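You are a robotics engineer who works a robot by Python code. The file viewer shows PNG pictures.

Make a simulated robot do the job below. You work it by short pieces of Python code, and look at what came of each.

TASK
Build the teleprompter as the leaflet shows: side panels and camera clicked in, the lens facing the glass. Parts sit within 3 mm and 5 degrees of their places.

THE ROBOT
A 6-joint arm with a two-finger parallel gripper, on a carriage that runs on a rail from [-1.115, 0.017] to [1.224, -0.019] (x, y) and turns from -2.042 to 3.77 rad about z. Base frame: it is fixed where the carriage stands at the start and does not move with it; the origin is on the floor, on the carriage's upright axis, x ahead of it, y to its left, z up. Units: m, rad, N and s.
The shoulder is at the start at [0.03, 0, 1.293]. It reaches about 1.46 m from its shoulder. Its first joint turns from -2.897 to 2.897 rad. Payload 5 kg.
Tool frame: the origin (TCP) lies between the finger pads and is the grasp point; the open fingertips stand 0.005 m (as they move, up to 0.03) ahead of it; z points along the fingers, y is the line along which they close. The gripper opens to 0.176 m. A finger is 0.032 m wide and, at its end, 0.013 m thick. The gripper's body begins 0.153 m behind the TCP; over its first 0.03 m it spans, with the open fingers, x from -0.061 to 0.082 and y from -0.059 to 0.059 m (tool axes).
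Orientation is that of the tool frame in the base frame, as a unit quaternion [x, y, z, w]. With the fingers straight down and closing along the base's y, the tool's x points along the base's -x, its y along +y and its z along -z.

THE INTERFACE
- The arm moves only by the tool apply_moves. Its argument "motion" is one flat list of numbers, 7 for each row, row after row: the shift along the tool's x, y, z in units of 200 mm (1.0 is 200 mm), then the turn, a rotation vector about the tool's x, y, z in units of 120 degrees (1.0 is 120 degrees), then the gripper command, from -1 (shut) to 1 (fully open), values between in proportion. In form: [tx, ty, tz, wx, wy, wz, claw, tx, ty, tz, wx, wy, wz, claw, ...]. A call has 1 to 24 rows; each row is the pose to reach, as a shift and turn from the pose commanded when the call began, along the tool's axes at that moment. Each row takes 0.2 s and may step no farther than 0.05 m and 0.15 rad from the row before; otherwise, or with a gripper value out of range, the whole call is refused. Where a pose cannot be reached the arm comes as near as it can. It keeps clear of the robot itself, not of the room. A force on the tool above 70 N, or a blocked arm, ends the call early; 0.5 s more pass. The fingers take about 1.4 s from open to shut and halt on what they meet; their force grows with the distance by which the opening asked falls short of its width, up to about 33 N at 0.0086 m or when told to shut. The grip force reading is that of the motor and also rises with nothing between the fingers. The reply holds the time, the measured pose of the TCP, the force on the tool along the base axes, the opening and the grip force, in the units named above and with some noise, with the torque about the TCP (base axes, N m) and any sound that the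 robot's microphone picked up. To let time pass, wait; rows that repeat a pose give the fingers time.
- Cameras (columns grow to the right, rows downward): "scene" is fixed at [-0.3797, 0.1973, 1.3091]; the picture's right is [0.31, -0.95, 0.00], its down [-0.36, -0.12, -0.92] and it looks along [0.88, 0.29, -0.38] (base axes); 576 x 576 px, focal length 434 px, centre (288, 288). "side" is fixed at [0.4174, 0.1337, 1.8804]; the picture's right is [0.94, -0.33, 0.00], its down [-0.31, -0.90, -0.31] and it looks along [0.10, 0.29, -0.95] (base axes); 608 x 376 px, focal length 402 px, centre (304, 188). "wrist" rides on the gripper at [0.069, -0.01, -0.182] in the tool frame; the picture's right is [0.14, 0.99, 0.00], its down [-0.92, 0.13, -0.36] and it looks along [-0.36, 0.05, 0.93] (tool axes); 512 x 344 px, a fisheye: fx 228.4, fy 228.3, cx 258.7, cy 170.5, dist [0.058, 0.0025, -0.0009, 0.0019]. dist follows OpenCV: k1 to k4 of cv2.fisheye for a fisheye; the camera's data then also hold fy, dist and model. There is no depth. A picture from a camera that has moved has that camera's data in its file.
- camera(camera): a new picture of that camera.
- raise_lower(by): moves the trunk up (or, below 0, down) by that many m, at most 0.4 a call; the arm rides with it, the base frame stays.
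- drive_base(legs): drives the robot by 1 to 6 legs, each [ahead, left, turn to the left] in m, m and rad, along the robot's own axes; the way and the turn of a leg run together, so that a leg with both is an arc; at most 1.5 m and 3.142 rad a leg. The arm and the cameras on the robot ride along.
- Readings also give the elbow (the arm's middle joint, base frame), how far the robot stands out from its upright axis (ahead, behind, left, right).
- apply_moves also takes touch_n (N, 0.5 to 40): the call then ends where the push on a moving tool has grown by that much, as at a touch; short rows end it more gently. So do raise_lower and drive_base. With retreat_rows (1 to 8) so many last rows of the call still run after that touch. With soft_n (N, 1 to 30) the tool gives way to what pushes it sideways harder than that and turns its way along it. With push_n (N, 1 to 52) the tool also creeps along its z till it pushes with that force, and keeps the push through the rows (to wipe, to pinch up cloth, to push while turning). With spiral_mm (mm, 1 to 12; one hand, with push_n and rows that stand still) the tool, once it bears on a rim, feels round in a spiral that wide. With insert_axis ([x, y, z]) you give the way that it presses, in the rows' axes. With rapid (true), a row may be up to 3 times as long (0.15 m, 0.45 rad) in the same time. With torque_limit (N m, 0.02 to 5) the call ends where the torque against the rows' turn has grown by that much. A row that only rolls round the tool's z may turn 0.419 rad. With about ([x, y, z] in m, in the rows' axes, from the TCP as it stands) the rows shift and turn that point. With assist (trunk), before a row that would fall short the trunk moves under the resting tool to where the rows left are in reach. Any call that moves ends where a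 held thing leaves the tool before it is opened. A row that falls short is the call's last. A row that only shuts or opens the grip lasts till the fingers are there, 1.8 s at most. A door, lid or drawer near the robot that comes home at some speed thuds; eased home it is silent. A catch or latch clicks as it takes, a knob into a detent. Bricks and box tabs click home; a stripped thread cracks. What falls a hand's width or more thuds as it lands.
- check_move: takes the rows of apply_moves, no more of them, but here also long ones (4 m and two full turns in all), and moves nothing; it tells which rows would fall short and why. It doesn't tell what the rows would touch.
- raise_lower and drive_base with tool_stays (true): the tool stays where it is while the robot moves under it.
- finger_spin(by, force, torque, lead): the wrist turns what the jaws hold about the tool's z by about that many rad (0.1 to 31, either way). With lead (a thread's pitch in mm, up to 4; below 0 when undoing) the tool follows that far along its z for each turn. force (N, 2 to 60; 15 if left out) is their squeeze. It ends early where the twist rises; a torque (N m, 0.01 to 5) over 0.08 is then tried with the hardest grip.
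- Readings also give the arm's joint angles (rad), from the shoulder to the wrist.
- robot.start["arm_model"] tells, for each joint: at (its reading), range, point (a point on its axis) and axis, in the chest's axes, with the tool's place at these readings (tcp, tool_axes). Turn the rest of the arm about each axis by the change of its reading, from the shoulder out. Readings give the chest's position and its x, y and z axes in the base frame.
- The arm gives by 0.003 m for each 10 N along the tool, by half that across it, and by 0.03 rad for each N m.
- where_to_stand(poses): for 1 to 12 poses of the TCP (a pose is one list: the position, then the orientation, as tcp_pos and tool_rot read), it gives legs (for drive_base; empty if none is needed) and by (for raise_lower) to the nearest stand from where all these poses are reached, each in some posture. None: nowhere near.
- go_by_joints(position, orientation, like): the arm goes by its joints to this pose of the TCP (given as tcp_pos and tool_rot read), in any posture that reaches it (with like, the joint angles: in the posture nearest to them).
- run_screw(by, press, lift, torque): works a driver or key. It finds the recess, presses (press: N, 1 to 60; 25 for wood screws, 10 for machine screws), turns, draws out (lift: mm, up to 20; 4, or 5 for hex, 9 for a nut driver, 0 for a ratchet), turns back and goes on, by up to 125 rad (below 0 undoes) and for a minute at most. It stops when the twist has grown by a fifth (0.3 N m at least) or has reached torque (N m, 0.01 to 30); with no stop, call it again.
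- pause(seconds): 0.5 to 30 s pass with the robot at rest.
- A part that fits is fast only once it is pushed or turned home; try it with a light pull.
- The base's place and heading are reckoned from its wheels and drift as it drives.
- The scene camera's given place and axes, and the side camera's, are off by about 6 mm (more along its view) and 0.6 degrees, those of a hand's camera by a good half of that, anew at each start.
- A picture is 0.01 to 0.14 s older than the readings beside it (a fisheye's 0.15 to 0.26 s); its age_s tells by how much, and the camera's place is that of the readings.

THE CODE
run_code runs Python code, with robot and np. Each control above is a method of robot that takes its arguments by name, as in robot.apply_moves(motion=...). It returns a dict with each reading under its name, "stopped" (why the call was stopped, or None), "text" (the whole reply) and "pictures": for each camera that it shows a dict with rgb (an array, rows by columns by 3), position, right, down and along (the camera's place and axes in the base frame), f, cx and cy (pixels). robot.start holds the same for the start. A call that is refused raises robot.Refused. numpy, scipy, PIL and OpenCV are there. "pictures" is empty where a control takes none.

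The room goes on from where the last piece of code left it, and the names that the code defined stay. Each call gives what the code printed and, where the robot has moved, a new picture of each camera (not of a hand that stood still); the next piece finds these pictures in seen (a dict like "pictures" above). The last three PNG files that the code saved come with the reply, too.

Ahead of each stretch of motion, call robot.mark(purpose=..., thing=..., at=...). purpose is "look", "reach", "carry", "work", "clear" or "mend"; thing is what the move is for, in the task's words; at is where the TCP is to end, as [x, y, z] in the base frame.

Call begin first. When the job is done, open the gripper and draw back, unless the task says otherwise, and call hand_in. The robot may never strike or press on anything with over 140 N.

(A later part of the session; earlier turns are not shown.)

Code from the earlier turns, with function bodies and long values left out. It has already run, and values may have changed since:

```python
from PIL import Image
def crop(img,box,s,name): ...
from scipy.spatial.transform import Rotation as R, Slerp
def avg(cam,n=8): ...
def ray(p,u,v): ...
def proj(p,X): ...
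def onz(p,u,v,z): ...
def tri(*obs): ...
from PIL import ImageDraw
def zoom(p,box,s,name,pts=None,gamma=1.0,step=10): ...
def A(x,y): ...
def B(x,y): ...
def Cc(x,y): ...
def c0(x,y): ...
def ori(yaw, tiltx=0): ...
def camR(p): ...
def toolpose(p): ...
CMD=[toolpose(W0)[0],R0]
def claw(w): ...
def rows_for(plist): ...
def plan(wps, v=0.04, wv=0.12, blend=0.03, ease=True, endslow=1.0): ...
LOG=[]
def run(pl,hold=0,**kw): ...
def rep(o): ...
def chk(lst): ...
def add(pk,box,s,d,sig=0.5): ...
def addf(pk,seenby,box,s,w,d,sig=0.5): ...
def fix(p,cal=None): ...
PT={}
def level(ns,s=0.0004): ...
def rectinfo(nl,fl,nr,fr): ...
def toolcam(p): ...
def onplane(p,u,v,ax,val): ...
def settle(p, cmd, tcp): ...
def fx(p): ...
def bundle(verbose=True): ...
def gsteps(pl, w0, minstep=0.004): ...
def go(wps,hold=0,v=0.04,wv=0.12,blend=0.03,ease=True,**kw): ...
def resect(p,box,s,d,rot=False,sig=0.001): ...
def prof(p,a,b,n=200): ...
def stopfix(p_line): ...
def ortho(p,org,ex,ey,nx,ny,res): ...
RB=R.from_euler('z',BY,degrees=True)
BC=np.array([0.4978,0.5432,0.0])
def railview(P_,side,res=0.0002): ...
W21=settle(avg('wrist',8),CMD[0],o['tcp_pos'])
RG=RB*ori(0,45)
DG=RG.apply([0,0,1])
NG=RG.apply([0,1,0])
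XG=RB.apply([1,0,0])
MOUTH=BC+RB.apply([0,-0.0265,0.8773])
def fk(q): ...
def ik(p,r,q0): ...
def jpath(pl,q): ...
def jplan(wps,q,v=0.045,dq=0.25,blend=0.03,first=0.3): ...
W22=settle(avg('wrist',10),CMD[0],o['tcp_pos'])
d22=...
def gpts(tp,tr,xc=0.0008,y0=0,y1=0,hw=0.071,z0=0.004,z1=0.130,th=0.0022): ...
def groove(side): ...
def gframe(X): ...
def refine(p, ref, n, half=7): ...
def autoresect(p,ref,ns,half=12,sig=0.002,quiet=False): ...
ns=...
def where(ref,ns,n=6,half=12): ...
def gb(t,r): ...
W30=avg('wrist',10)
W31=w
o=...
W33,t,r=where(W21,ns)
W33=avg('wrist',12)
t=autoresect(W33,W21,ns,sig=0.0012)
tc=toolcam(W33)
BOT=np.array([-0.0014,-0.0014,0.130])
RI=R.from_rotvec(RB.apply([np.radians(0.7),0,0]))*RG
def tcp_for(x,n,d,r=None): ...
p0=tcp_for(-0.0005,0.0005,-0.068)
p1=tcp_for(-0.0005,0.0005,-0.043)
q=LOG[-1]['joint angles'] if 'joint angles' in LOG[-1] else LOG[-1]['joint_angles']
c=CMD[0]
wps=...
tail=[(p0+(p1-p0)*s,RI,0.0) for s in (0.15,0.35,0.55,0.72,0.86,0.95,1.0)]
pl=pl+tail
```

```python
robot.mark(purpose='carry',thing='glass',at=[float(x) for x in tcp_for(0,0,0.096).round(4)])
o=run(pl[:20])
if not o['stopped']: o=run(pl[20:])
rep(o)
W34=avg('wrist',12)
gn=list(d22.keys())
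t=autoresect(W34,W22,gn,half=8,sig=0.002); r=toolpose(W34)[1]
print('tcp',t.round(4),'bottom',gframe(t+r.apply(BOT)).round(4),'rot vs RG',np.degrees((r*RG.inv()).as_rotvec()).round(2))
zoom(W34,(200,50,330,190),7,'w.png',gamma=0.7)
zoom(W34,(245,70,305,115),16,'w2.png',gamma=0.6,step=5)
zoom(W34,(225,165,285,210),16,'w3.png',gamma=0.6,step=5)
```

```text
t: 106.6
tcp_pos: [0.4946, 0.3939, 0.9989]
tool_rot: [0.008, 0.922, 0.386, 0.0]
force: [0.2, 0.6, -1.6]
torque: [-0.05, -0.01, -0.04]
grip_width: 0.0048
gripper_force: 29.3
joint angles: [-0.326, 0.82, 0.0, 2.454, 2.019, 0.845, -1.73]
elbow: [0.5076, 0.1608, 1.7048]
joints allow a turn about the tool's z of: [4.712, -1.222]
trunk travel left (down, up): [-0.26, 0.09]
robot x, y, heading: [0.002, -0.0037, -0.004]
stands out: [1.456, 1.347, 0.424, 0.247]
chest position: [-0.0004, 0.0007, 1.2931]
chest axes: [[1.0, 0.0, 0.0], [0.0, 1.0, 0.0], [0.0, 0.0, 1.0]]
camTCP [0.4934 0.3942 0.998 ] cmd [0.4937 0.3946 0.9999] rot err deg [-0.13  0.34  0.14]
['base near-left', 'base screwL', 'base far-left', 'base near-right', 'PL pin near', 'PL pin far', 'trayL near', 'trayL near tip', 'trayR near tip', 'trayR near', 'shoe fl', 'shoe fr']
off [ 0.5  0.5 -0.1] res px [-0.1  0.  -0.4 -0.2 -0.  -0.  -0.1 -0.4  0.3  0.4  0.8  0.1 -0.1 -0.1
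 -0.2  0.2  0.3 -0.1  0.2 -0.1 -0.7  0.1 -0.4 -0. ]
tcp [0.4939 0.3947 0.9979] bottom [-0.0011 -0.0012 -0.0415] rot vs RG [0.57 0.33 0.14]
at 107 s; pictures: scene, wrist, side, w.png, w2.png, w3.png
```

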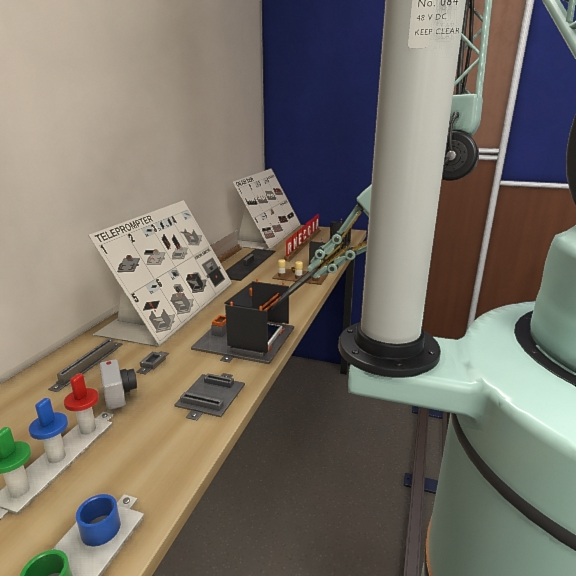

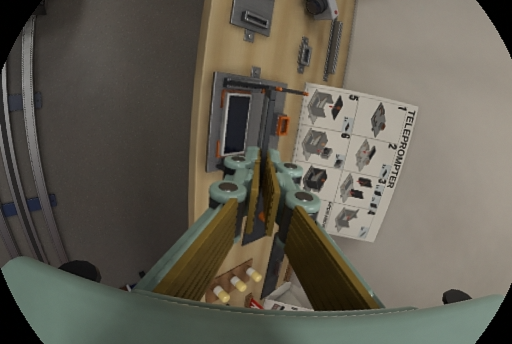

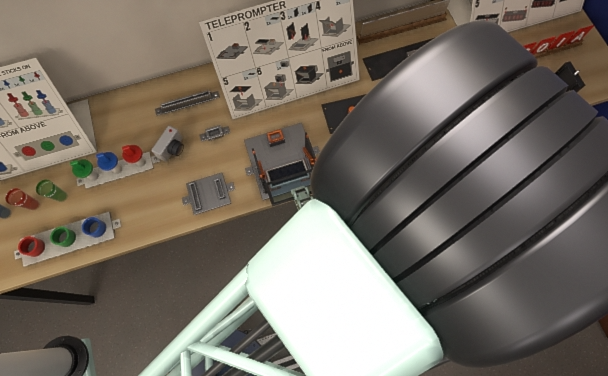

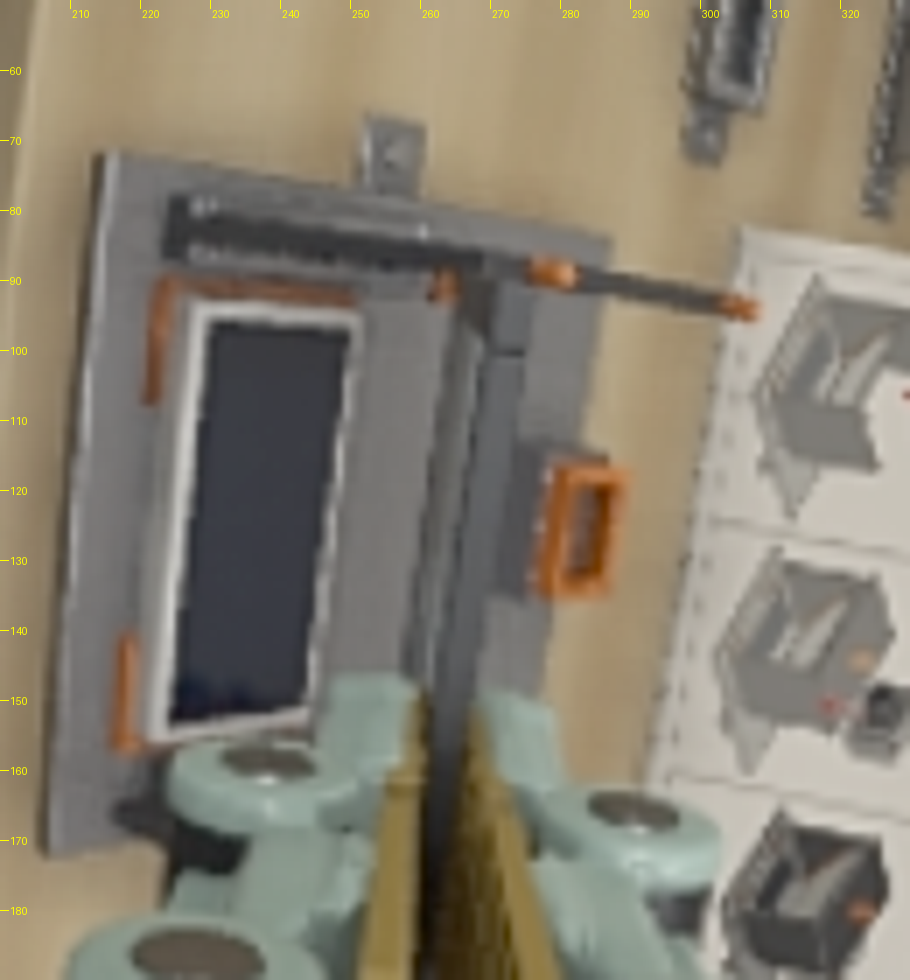

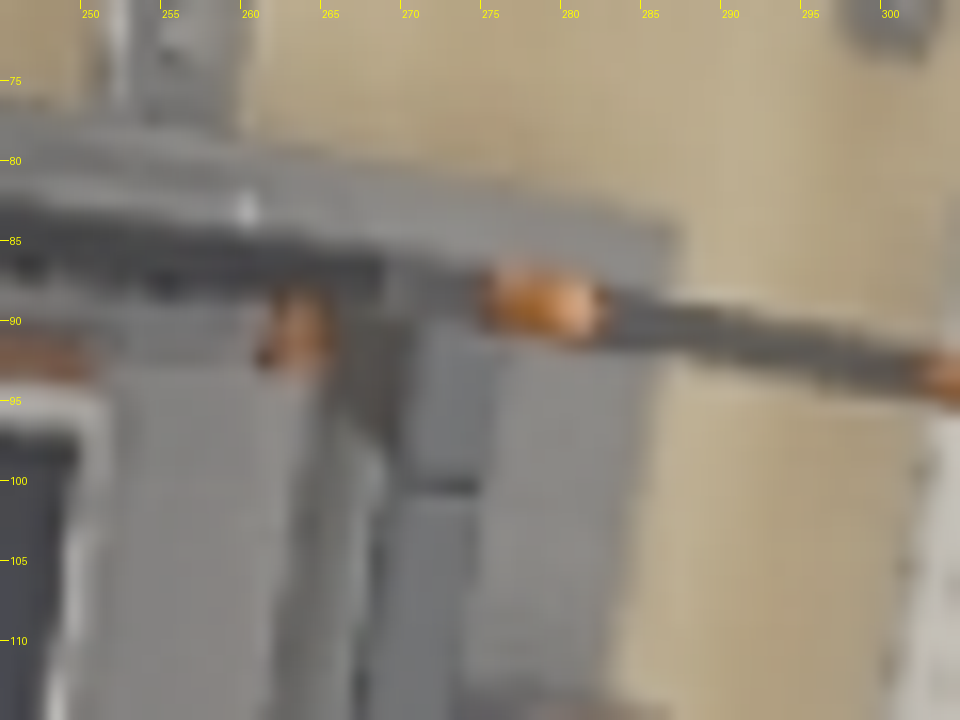

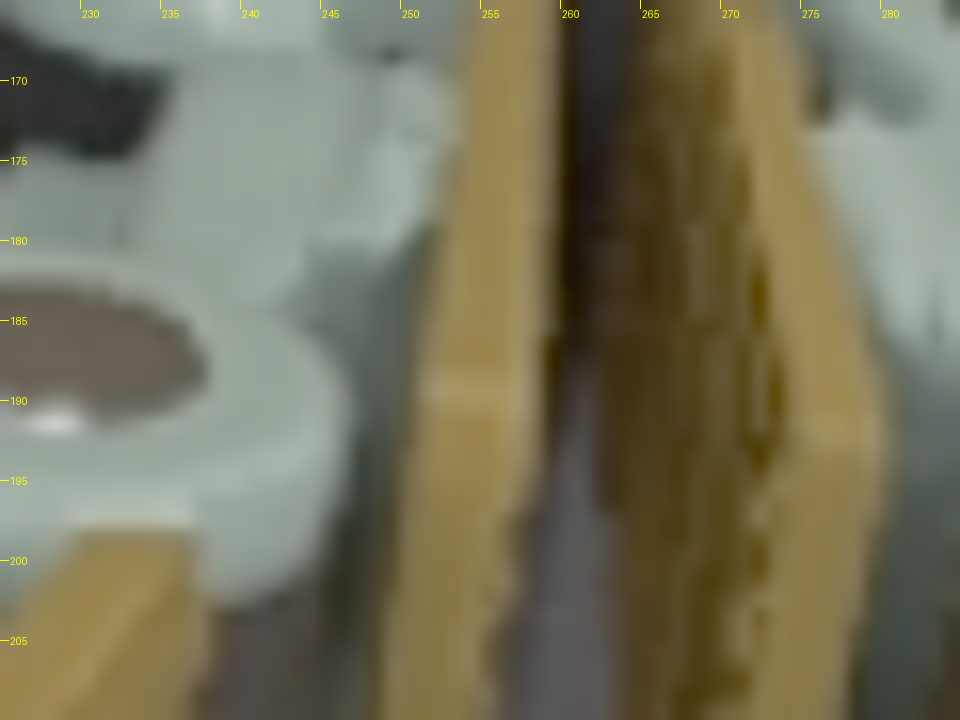

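```python
W34b=avg('wrist',24); W34b['off']=W34['off']; 
for k in ('position','right','down','along'): W34b[k]=W34[k]
g=W34b['rgb'].astype(float).mean(2)
np.set_printoptions(linewidth=250)
print('u   ',list(range(83,98)))
for u in list(range(254,304,2)): print(u,g[83:98,u].round().astype(int))
g3=W33['rgb'].astype(float).mean(2)
print('W33'); 
for u in range(265,279): print(u,g3[83:98,u].round().astype(int))
q=fx(W34b)
pts=[BC+RB.apply([-0.0722,y,0.9035]) for y in (-0.0495,-0.02,0.01,0.0495)]+[BC+RB.apply([-0.0722,-0.0495,z]) for z in (0.87,0.84,0.80)]
print(proj(q,np.array(pts)).round(1))
print(proj(q,groove(-1)).round(1))
tc=toolcam(W34b); print(tc['position'])
im=np.clip((W34b['rgb'].astype(float)-25)*2.6,0,255).astype(np.uint8)
zoom(im,(255,78,290,103),28,'w.png',step=2)
```

```text
u    [83, 84, 85, 86, 87, 88, 89, 90, 91, 92, 93, 94, 95, 96, 97]
254 [60 37 31 31 27 41 69 68 68 68 82 82 81 82 81]
256 [79 45 31 32 28 40 66 68 68 67 84 82 81 82 81]
258 [82 46 30 31 31 43 64 64 69 71 84 84 83 82 82]
260 [128  68  32  29  27  42  73  72  74  70  86  87  86  86  86]
262 [86 61 36 30 29 29 41 54 51 52 76 91 92 91 92]
264 [90 75 44 29 30 35 49 54 52 62 67 68 63 62 63]
266 [84 84 53 30 31 35 38 37 36 36 36 36 42 52 59]
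268 [92 93 58 31 31 37 45 38 37 36 36 35 34 34 44]
270 [91 93 74 54 52 54 50 41 39 44 44 44 49 52 51]
272 [92 94 84 62 47 48 52 67 72 72 71 71 70 69 70]
274 [92 94 92 70 44 45 46 59 76 71 69 69 68 68 68]
276 [90 91 93 90 80 64 46 50 74 72 78 80 83 86 87]
278 [89 90 90 85 76 69 57 51 79 90 91 90 91 90 90]
280 [ 88  90  91  89  93 111 112  81  63  88  91  91  91  89  89]
282 [88 89 91 91 78 53 70 50 48 83 90 90 91 91 91]
284 [98 88 91 92 88 58 48 48 44 78 88 87 87 88 87]
286 [104  85  88  95  96  90  48  48  47  90 108 115 121 123 125]
288 [125 124 127 129 129 125  50  46  46  76 117 134 132 131 131]
290 [129 129 129 130 131 136  75  50  47  62 108 134 129 127 126]
292 [128 126 126 125 126 130  99  57  46  44  86 122 121 119 119]
294 [122 121 121 119 117 120 113  64  46  46  73 108 113 111 111]
296 [116 115 115 113 112 114 117  71  47  45  51  78 112 108 109]
298 [112 112 112 111 111 111 116  85  54  44  44  65 113 104 105]
300 [108 108 106 107 105 103 106 104  73  43  41  55 108 105 108]
302 [108 107 105 105 105 102 103 108  82  45  46  48  96 111 110]
W33
265 [ 99 108 110 110 111 111 110 105  99  98  95  93  89  86  74]
266 [86 95 96 94 94 92 89 86 71 72 64 62 56 52 42]
267 [82 84 75 62 46 37 40 52 55 58 56 57 57 47 41]
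268 [ 83 116 132 115  75  37  35  59  60  60  60  59  60  58  58]
269 [ 74  97 110 105  78  38  29  60  59  62  60  55  54  56  56]
270 [ 67  89 102 104  82  39  22  54  58  60  56  54  52  52  52]
271 [ 66  86 100 104  84  47  34  50  51  55  52  52  51  50  51]
272 [64 78 87 91 83 69 68 67 45 50 51 51 51 50 51]
273 [64 74 80 84 85 91 97 91 47 49 50 50 51 51 51]
274 [ 66  79  97 104  97  89  85  82  49  48  50  50  50  49  47]
275 [66 72 79 83 81 82 84 81 50 37 35 39 38 43 51]
276 [68 70 78 81 80 76 70 61 48 50 48 51 52 54 55]
277 [68 71 79 79 75 70 63 59 54 56 53 56 60 60 59]
278 [65 69 78 75 71 67 61 60 57 57 54 55 55 54 52]
[[269.1  89.6]
 [282.5  91.6]
 [294.4  93.5]
 [307.9  95.8]
 [252.2  87.2]
 [238.8  85.5]
 [223.4  83.6]]
[[271.2  93.6]
 [268.3  93.2]
 [263.4  92.5]
 [260.5  92.1]
 [271.8  89.9]
 [268.8  89.5]
 [264.   88.8]
 [261.   88.4]]
[ 0.07296428 -0.01196165 -0.18187768]
at 107 s; pictures: w.png
```

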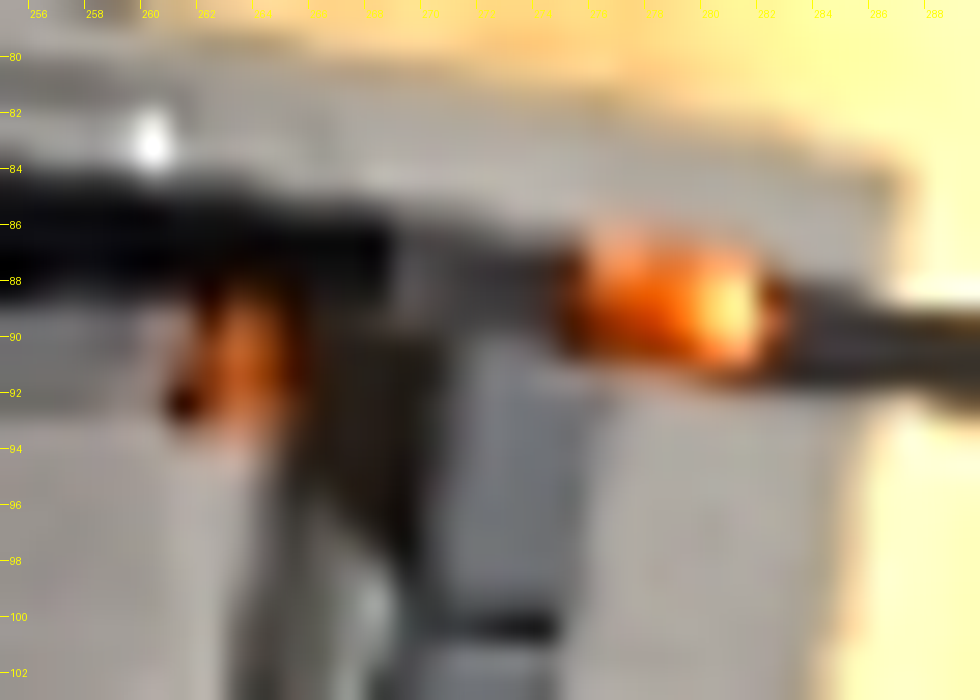

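```python
zoom(W31,(370,135,410,175),22,'a.png',gamma=0.6,step=5)
zoom(W22,(250,72,290,102),24,'b.png',gamma=0.6,step=2,pts=proj(fx(W22),groove(-1)))
zoom(W34b,(250,75,290,105),24,'c.png',gamma=0.6,step=2,pts=np.r_[proj(fx(W34b),groove(-1)),proj(tc,np.array([[0.0695,y,0.13] for y in (-0.0038,0.001)]+[[0.05,y,0.13] for y in (-0.0038,0.001)]))])
```

```text
at 107 s; pictures: a.png, b.png, c.png
```

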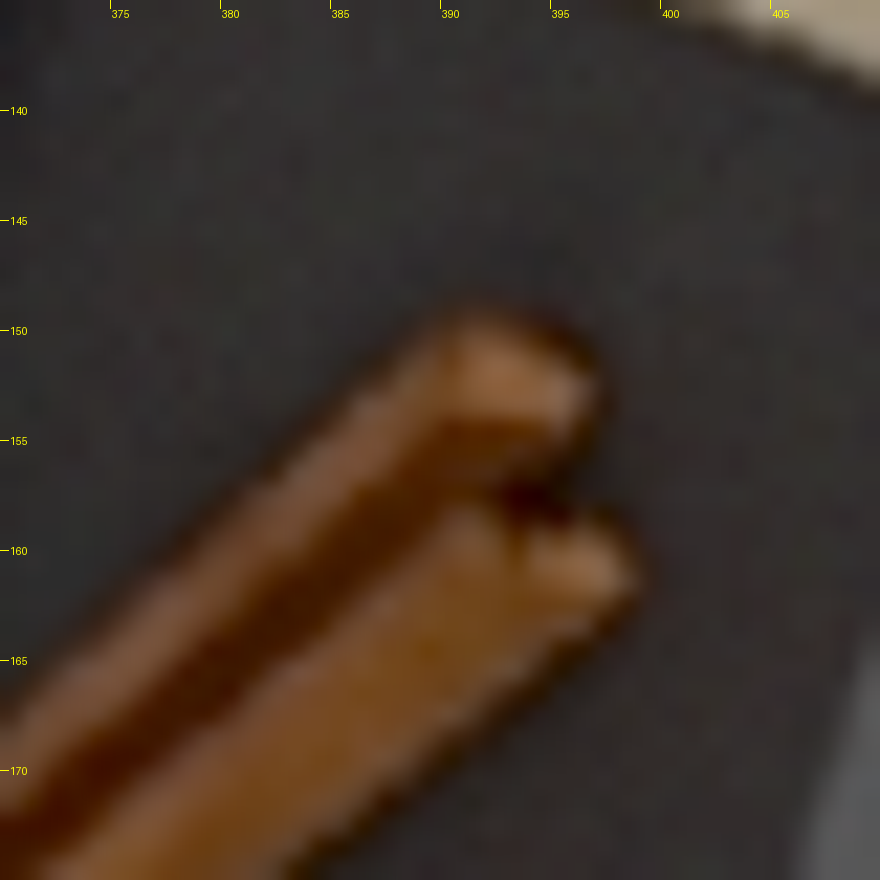

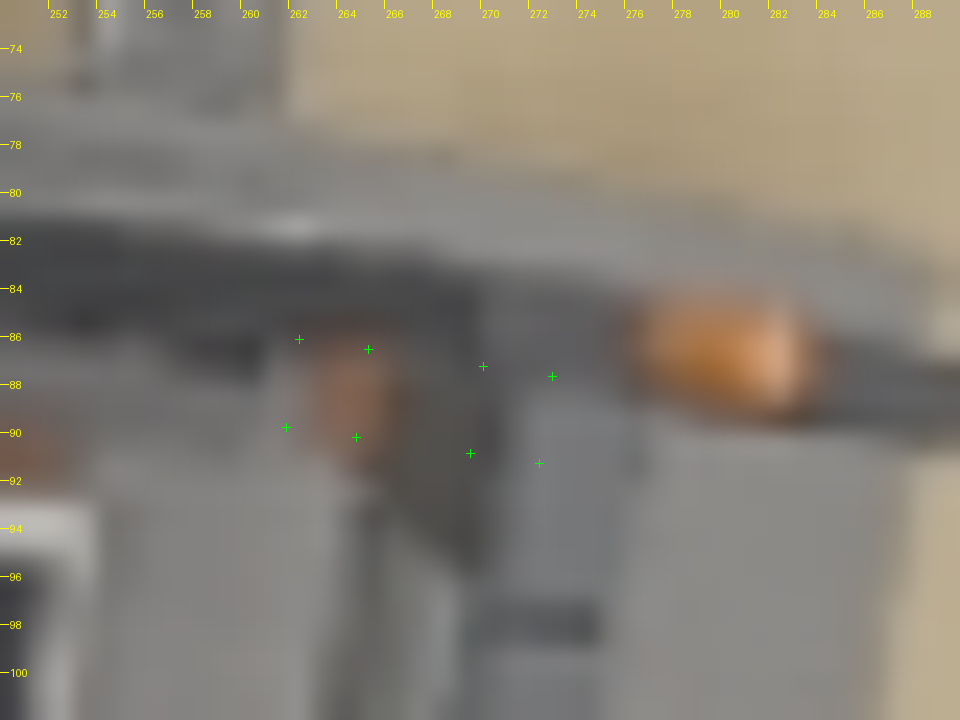

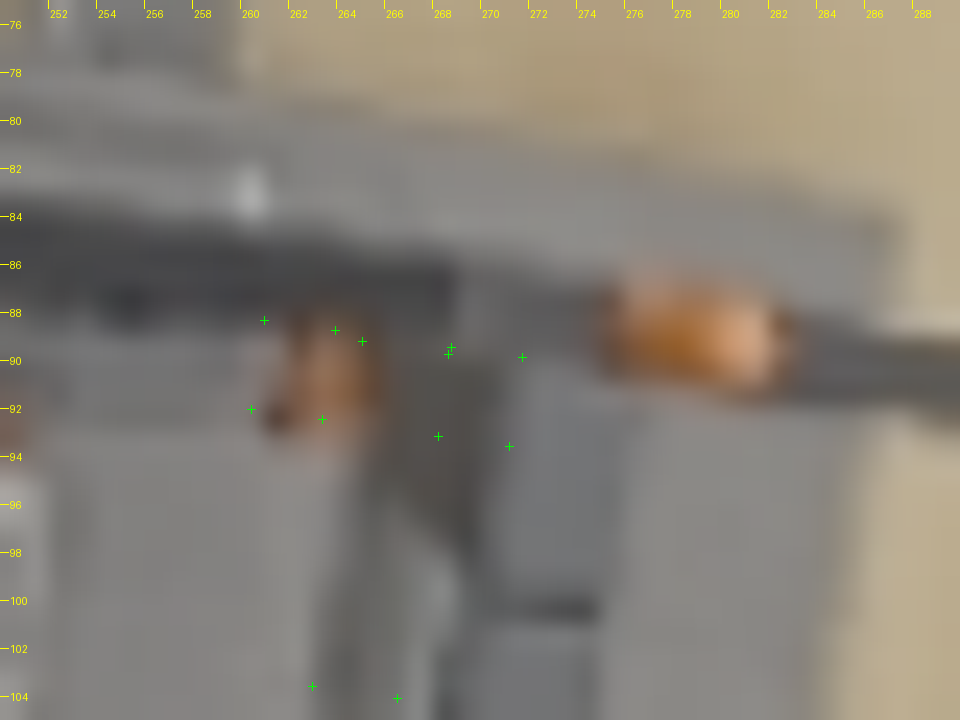

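```python
def lines(p,box,s,name,segs,gamma=0.6,cols=None):
    img=(255*(p['rgb']/255.)**gamma).astype(np.uint8)
    im=Image.fromarray(img).crop(box); im=im.resize((int(im.width*s),int(im.height*s)),Image.BICUBIC); d=ImageDraw.Draw(im)
    for k,(a,b) in enumerate(segs):
        X=np.linspace(a,b,12); uv=(proj(p,X)-np.array(box[:2]))*s
        d.line([tuple(x) for x in uv],fill=(0,255,0) if cols is None else cols[k],width=1)
    im.save(name)
def G3(x,n,d): return MOUTH+x*XG+n*NG+d*DG
def railsegs(side,dn=0,xi=0.0662,xo=0.0722,ns_=(0.0082,0.0037,-0.0037,-0.0082)):
    S=[]
    for n in ns_: S.append((G3(side*xi,n+dn,0),G3(side*xi,n+dn,0.096)))
    for n in (ns_[0],): S.append((G3(side*xo,n+dn,0),G3(side*xo,n+dn,0.096)))
    for n in ns_: S.append((G3(side*xi,n+dn,0),G3(side*xo,n+dn,0)))
    S.append((G3(side*xi,ns_[0]+dn,0),G3(side*xi,ns_[1]+dn,0))); S.append((G3(side*xi,ns_[2]+dn,0),G3(side*xi,ns_[3]+dn,0)))
    B=lambda y,z: BC+RB.apply([side*xo,y,z])
    S+= [(B(-0.0495,0.9035),B(0.0495,0.9035)),(B(-0.0495,0.9035),B(-0.0495,0.80)),(B(0.0495,0.9035),B(0.0495,0.80))]
    return S
print(BC)
for nm in ['W12','W16','W18','W30','W31']:
    p=globals()[nm]; print(nm,toolpose(p)[0].round(4),p.get('off'))
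t=autoresect(W31,W30,['base near-left','base near-right','PL pin near','PL pin far','trayL near','trayL near tip','trayR near tip','sock screwR','rack screwR'],half=7,sig=0.002)
lines(fx(W31),(345,115,440,230),9,'a.png',railsegs(-1))
sc=avg('scene',16); SC34=sc
lines(fix(sc),(235,262,315,322),12,'b.png',railsegs(1))
zoom(sc,(235,250,335,325),10,'c.png',gamma=0.6)
```

```text
[0.4978 0.5432 0.    ]
W12 [0.5737 0.5422 0.9346] [-0.00013038  0.00021386  0.0004201 ]
W16 [0.4217 0.5454 0.9329] [-0.00043252 -0.00054847  0.00036288]
W18 [0.4229 0.5442 0.911 ] [ 1.09609371e-04  7.36332545e-05 -5.67778532e-04]
W30 [0.5679 0.5468 0.9446] None
W31 [0.5686 0.5451 0.9138] None
['base near-left', 'base near-right', 'PL pin far', 'trayL near', 'trayL near tip', 'trayR near tip', 'rack screwR']
off [-0.1 -1.1  0.3] res px [ 0.2  0.2 -0.   0.2  0.1  0.1 -0.2  0.1 -0.6  0.   0.1  0.2  0.6 -1. ]
at 107 s; pictures: a.png, b.png, c.png
```

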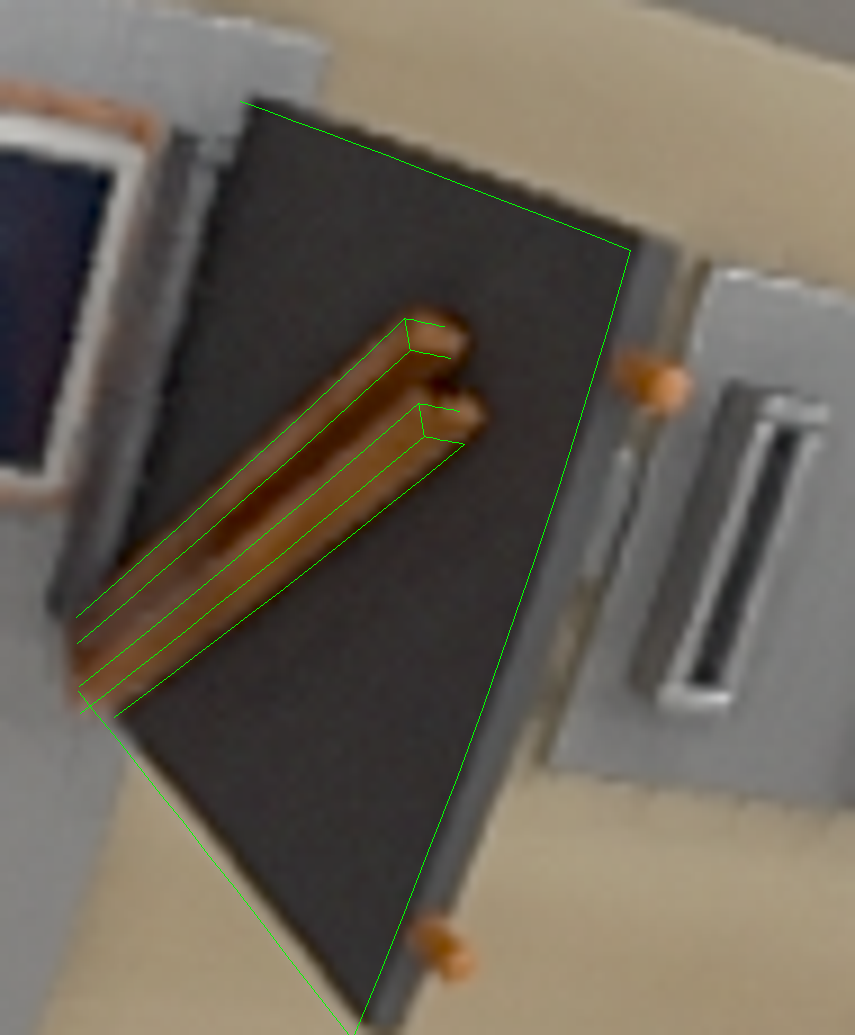

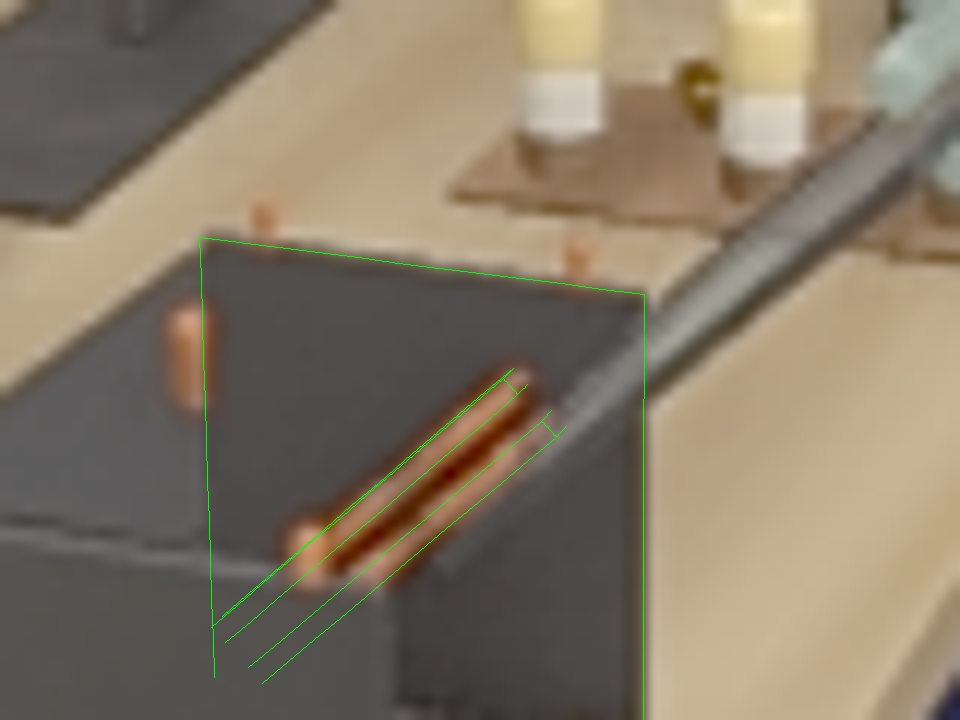

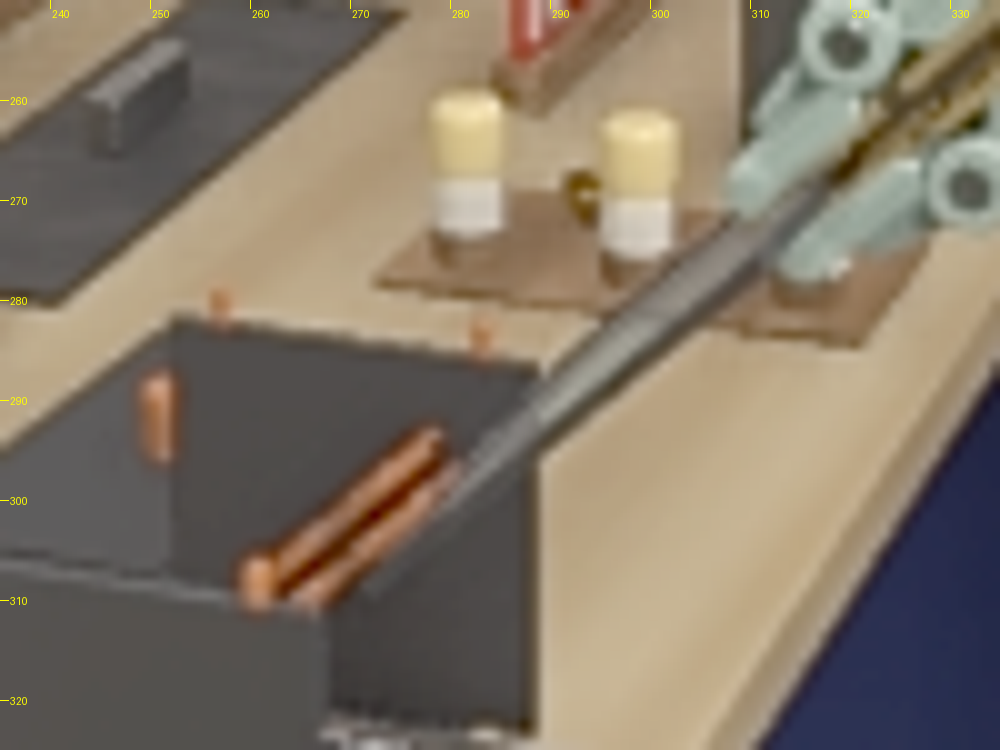

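```python
W31['off']=W31['off']+np.array([0.0,0.0016,0])*1
print(W31['off'])
for dy in (0.0005,):
    W31['off']=np.array([-0.0001,0.0008,0.0003])
    lines(fx(W31),(345,115,440,230),9,'a.png',railsegs(-1)+[(PT['PL pin near'],PT['PL pin near']-[0,0,0.008]),(PT['PL pin far'],PT['PL pin far']-[0,0,0.008])])
    lines(fx(W31),(365,140,405,180),22,'b.png',railsegs(-1))
    zoom(W31,(365,140,405,180),22,'c.png',gamma=0.6)
```

```text
[-7.38563014e-05  4.69809134e-04  2.72978027e-04]
at 107 s; pictures: a.png, b.png, c.png
```

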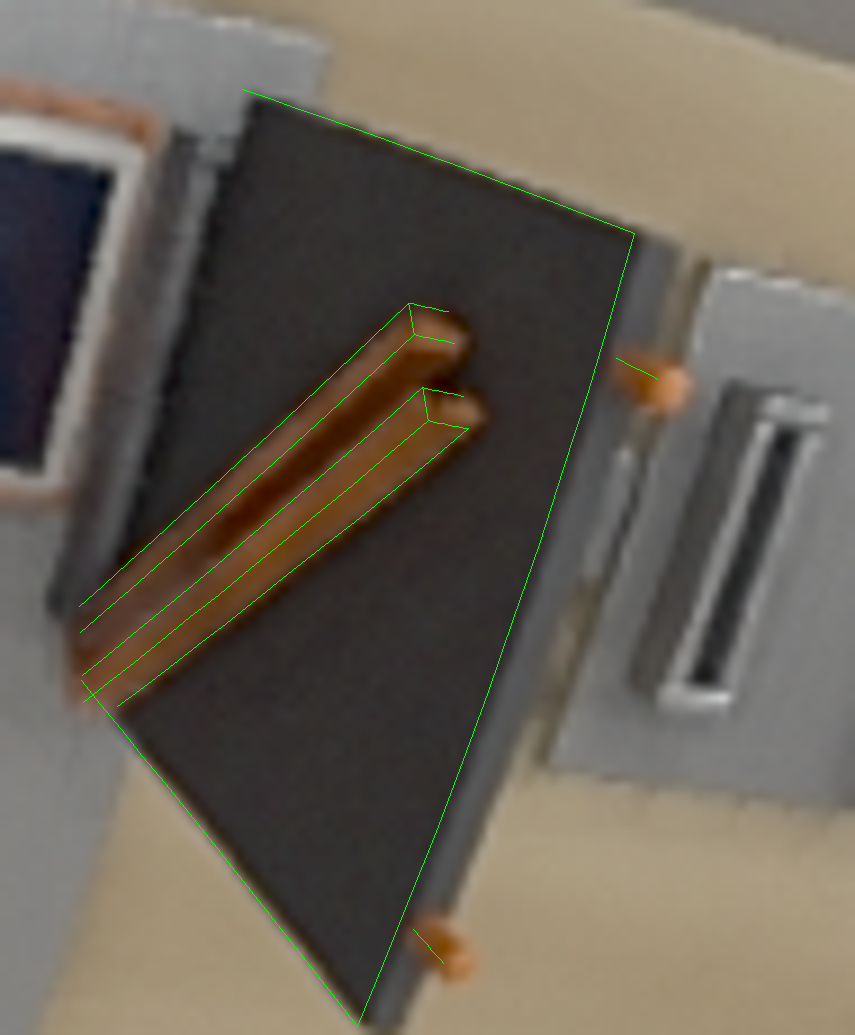

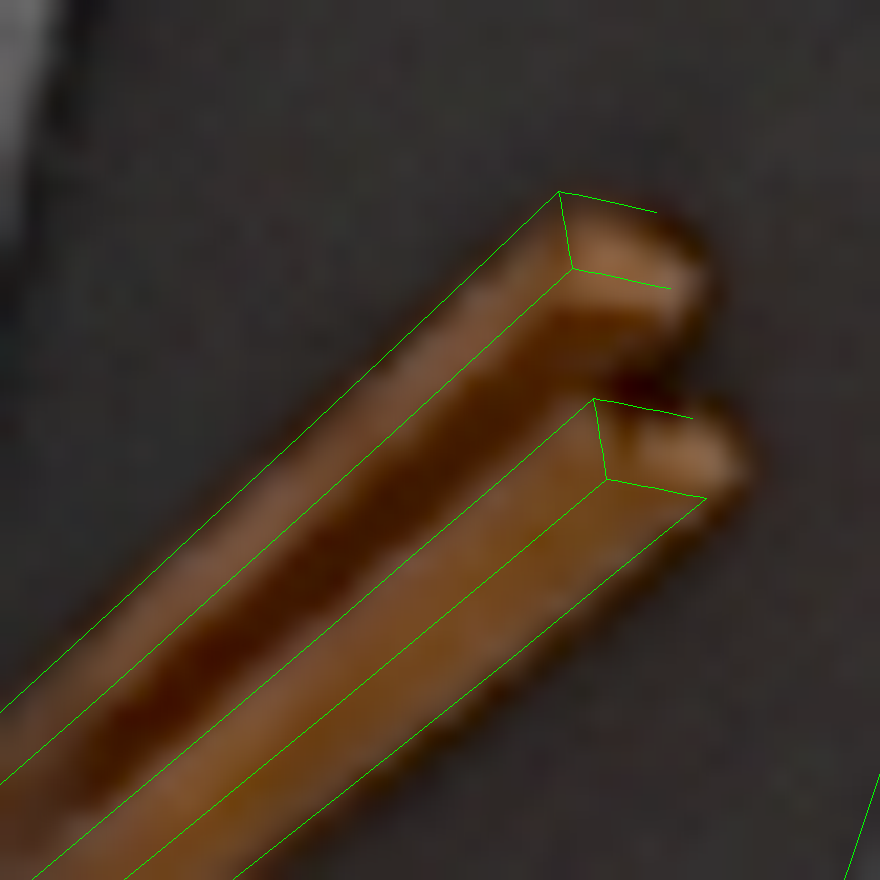

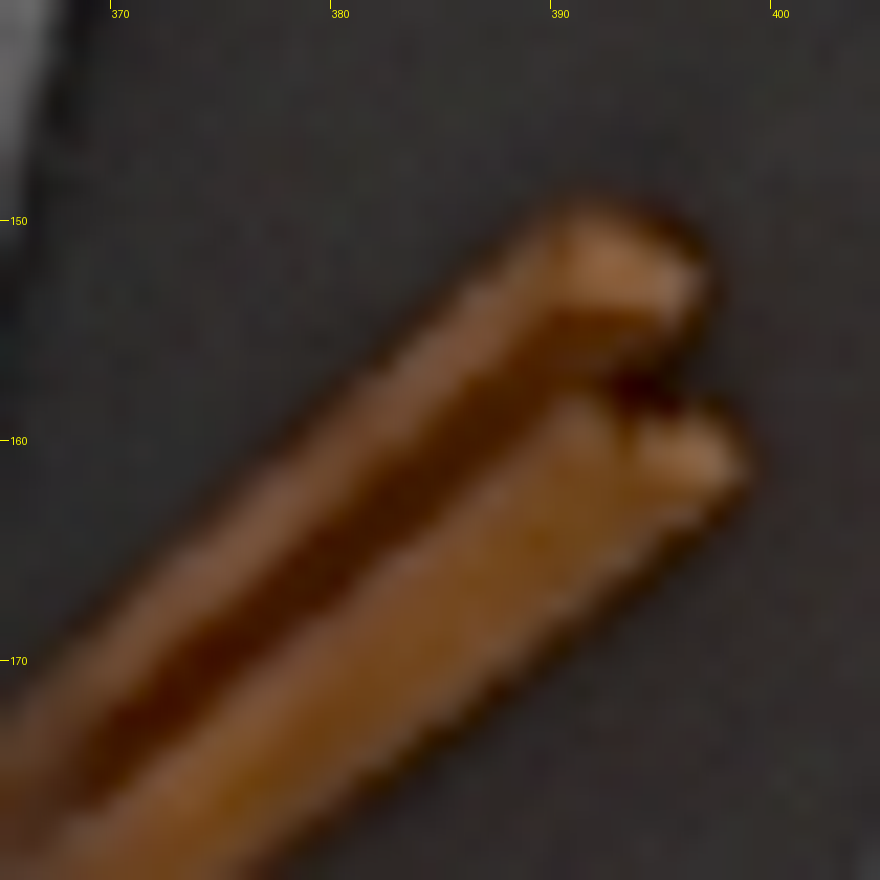

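```python
def gstate(ref=None,save=True):
    w=avg('wrist',16)
    t=autoresect(w,ref or W34,gn,half=8,sig=0.002); r=toolpose(w)[1]
    print('tcp',t.round(4),'bottom',gframe(t+r.apply(BOT)).round(4),'corners',gframe(t+r.apply(BOT+[0.0709,0,0])).round(4),gframe(t+r.apply(BOT-[0.0709,0,0])).round(4),'top',gframe(t+r.apply([-0.0006,0,0.0037])).round(4),'rot vs RG',np.degrees((r*RG.inv()).as_rotvec()).round(2))
    im=np.clip((w['rgb'].astype(float)-25)*2.4,0,255).astype(np.uint8)
    if save: zoom(im,(250,76,300,106),20,'w.png',step=2)
    return w
def creep(dx,dn,dd,step=0.001,touch=1.5,rot=None,hold=1):
    a=CMD[0].copy(); b=a+dx*XG+dn*NG+dd*DG; r=rot or CMD[1]
    o=go([(b,r,0.0)],v=step,wv=0.004,ease=False,touch_n=touch,hold=hold)
    if o['stopped']: stopfix((a,b,r))
    print(o['t'],o['tcp_pos'],'F(x,n,d)',np.round([np.dot(o['force'],v) for v in (XG,NG,DG)],1),o['torque'],o['stopped'],'heard' in o['text'] and o['text'].split('heard')[1][:30])
    return o
o=creep(0.0003,0.002,0.0035,step=0.0012)
W35=gstate()
```

```text
108.1 [0.4939, 0.3986, 0.9983] F(x,n,d) [-0.1 -1.8  0.6] [-0.05, 0.01, 0.01] None False
['base near-left', 'base screwL', 'base far-left', 'base near-right', 'PL pin near', 'PL pin far', 'trayL near', 'trayL near tip', 'trayR near tip', 'trayR near', 'shoe fl', 'shoe fr']
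off [ 0.4  1.9 -1. ] res px [-0.2  0.4  0.   0.3  0.1  0.   0.   0.3 -0.1  0.2  0.1  0.   0.1 -0.   0.1  0.1 -0.2 -2.  -0.1  0.5  0.3  0.1 -0.   0.1]
tcp [0.4934 0.4005 0.997 ] bottom [-0.0014  0.0022 -0.0368] corners [-0.0723  0.0023 -0.0371] [ 0.0695  0.0021 -0.0365] top [-0.0017  0.0025 -0.1631] rot vs RG [0.51 0.21 0.1 ]
at 108 s; pictures: scene, wrist, side, w.png
```

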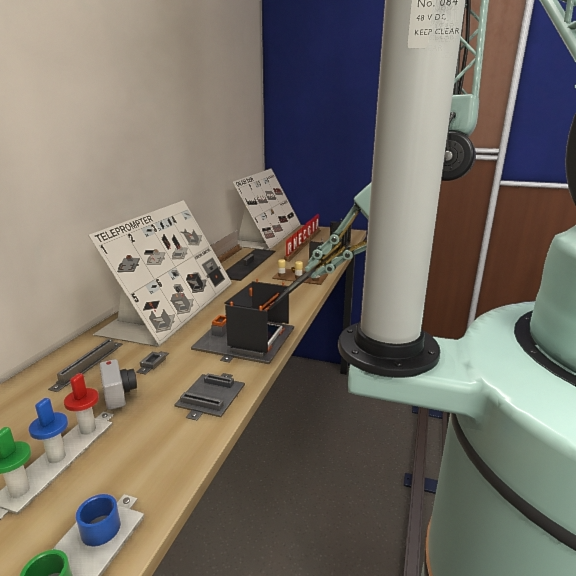

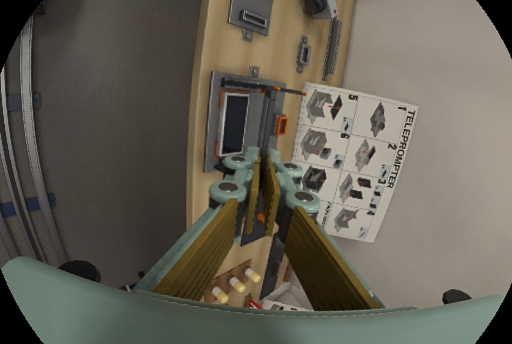

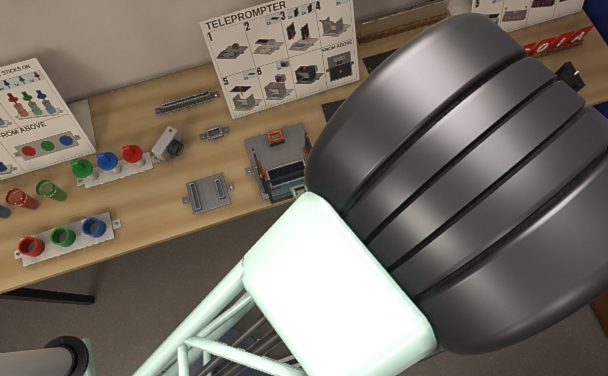

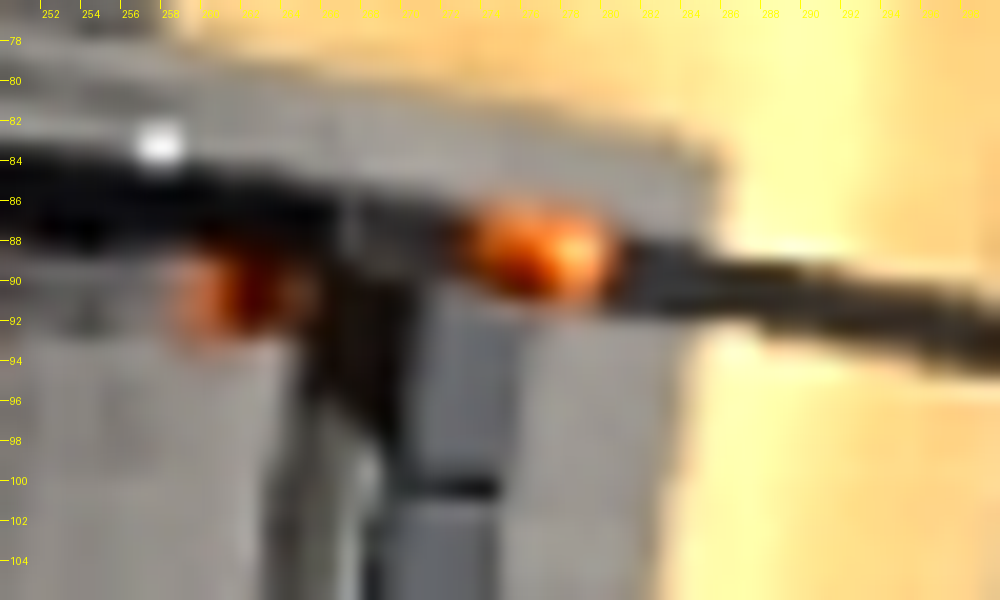

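```python
def edgefit(w,us=range(286,301)):
    g=w['rgb'].astype(float).mean(2); out=[]
    for u in us:
        col=g[84:100,u]; k=int(np.argmin(col[2:-3]))+2; dark=np.sort(col)[:2].mean()
        hi=col[-3:].mean(); lo_=col[:2].mean()
        # coverage by the dark strip on either side of its darkest pixel
        f=np.clip((hi-col[k+1:])/(hi-dark),-0.2,1); e1=84+k+1+f[:5].sum()
        f0=np.clip((lo_-col[:k])/(lo_-dark),-0.2,1); e0=84+k-f0[-5:].sum()
        out.append((u+0.5,e0,e1))
    out=np.array(out); res=[]
    for j in (1,2):
        res.append(np.mean(out[:,j]-0.160*(out[:,0]-266.5)))
    return np.round(res,2), np.round(np.polyfit(out[:,0],out[:,2],1)[0],3)
print(edgefit(W34b,range(288,301)),edgefit(W35,range(287,299)))
g=W35['rgb'].astype(float).mean(2)
for u in range(262,280): print(u,g[83:98,u].round().astype(int))
```

```text
(array([85.65, 89.27]), np.float64(0.191)) (array([85.62, 89.23]), np.float64(0.198))
262 [86 60 36 31 30 31 33 32 33 48 83 87 90 90 90]
263 [87 62 37 29 30 31 33 36 37 55 88 90 89 86 84]
264 [88 72 42 28 30 32 39 48 45 48 68 67 62 62 63]
265 [87 81 49 28 29 32 39 47 43 35 41 40 36 45 51]
266 [85 83 54 34 36 36 33 33 32 30 31 30 36 49 59]
267 [88 84 63 52 54 51 37 32 33 33 33 32 32 39 54]
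268 [90 91 64 44 46 48 46 33 32 32 33 32 31 31 41]
269 [91 92 71 48 44 48 49 33 30 31 31 29 31 29 30]
270 [92 93 74 50 43 46 47 39 37 41 43 46 50 51 51]
271 [92 93 77 53 41 43 47 54 57 59 61 63 66 68 68]
272 [91 93 84 59 40 43 46 65 72 71 71 70 70 70 70]
273 [91 92 88 68 47 48 45 63 72 70 69 69 69 68 69]
274 [90 91 88 77 67 60 46 54 75 69 68 69 68 68 68]
275 [88 88 89 86 77 60 42 44 76 69 67 68 66 66 68]
276 [88 88 89 90 85 65 44 40 71 72 78 80 82 84 84]
277 [88 89 88 85 86 90 65 55 75 82 86 87 88 89 90]
278 [ 88  89  89  86  94 117  96  77  80  89  90  89  89  90  89]
279 [ 87  89  89  87  92 110  94  74  73  88  91  90  89  88  88]
at 108 s; pictures: none, as the robot has not moved
```

```python
o=creep(0.0007,-0.0002,0.0010,step=0.0007,touch=2)
W36=gstate(); print(edgefit(W36,range(287,299)))
```

```text
108.9 [0.4941, 0.3998, 0.996] F(x,n,d) [ 0.2 -1.3  0.3] [-0.06, 0.04, 0.02] None False
['base near-left', 'base screwL', 'base far-left', 'base near-right', 'PL pin near', 'PL pin far', 'trayL near', 'trayL near tip', 'trayR near tip', 'trayR near', 'shoe fl', 'shoe fr']
off [-0.5  0.4  1. ] res px [ 0.3 -0.2  0.  -0.   0.2  0.3 -0.   0.   0.1  0.1 -0.1  0.3  0.2 -0.2  0.6 -0.  -0.7  0.1 -0.7 -0.4  0.3  0.4 -0.1 -0.1]
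tcp [0.4946 0.3995 0.9964] bottom [-0.0003  0.0012 -0.0371] corners [-0.0712  0.0013 -0.0374] [ 0.0706  0.0011 -0.0367] top [-0.0005  0.0014 -0.1634] rot vs RG [0.57 0.22 0.15]
(array([84.99, 88.56]), np.float64(0.161))
at 109 s; pictures: scene, wrist, side, w.png
```

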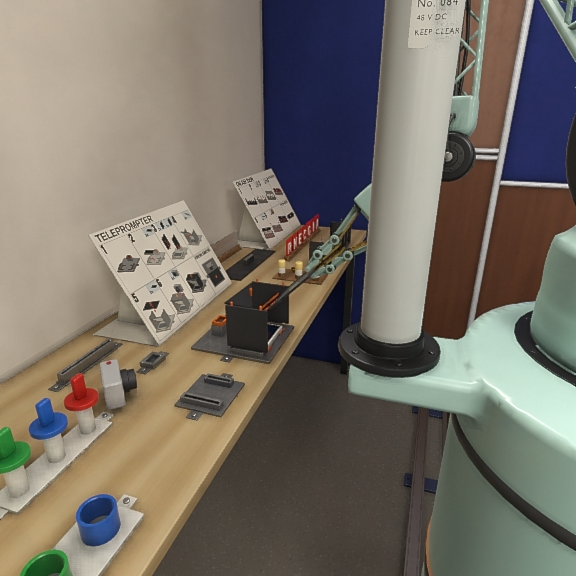

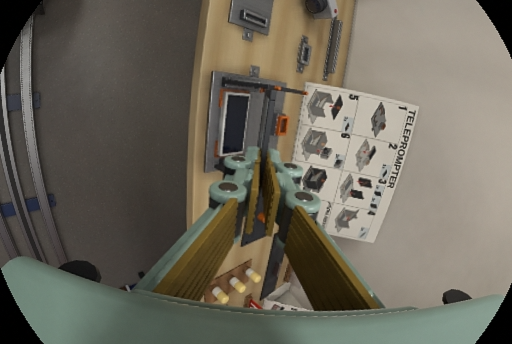

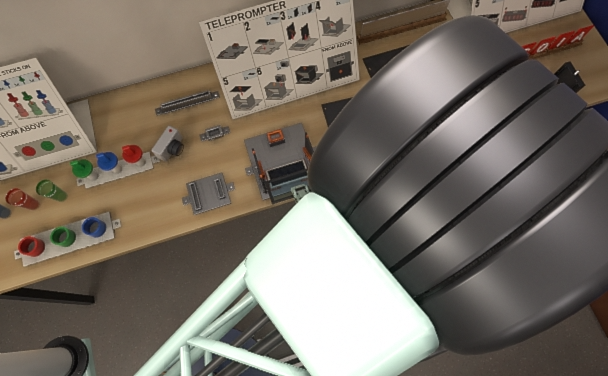

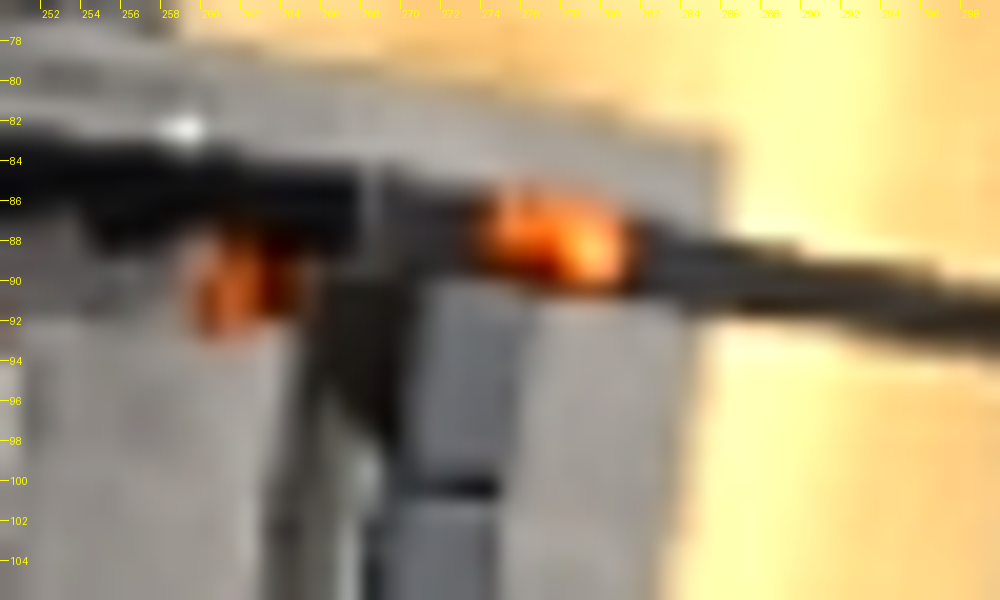

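```python
robot.mark(purpose='work',thing='glass (slide into the grooves)',at=[float(x) for x in tcp_for(0,0.001,0.096).round(4)])
o=creep(-0.0002,0.0,0.008,step=0.0008,touch=1.8)
W37=gstate(); print(edgefit(W37,range(287,299)))
```

```text
111.5 [0.4943, 0.4056, 0.9925] F(x,n,d) [0.3 0.1 0.8] [-0.03, -0.01, -0.01] None False
['base near-left', 'base screwL', 'base far-left', 'base near-right', 'PL pin near', 'PL pin far', 'trayL near', 'trayL near tip', 'trayR near tip', 'trayR near', 'shoe fl', 'shoe fr']
off [-0.2  1.2  0.5] res px [ 0.3 -0.2 -0.1  0.1 -0.2  0.1  0.1  0.2 -0.2 -0.3 -0.1 -0.3  0.2 -0.1  0.2  0.6 -0.4  0.2  0.1  0.1  0.2 -0.   0.1 -0.3]
tcp [0.4954 0.4046 0.9917] bottom [ 0.0004  0.0015 -0.0302] corners [-0.0705  0.0018 -0.0305] [ 0.0713  0.0012 -0.0298] top [ 0.0002  0.0017 -0.1565] rot vs RG [0.56 0.38 0.03]
(array([84.75, 88.39]), np.float64(0.182))
at 112 s; pictures: scene, wrist, side, w.png
```

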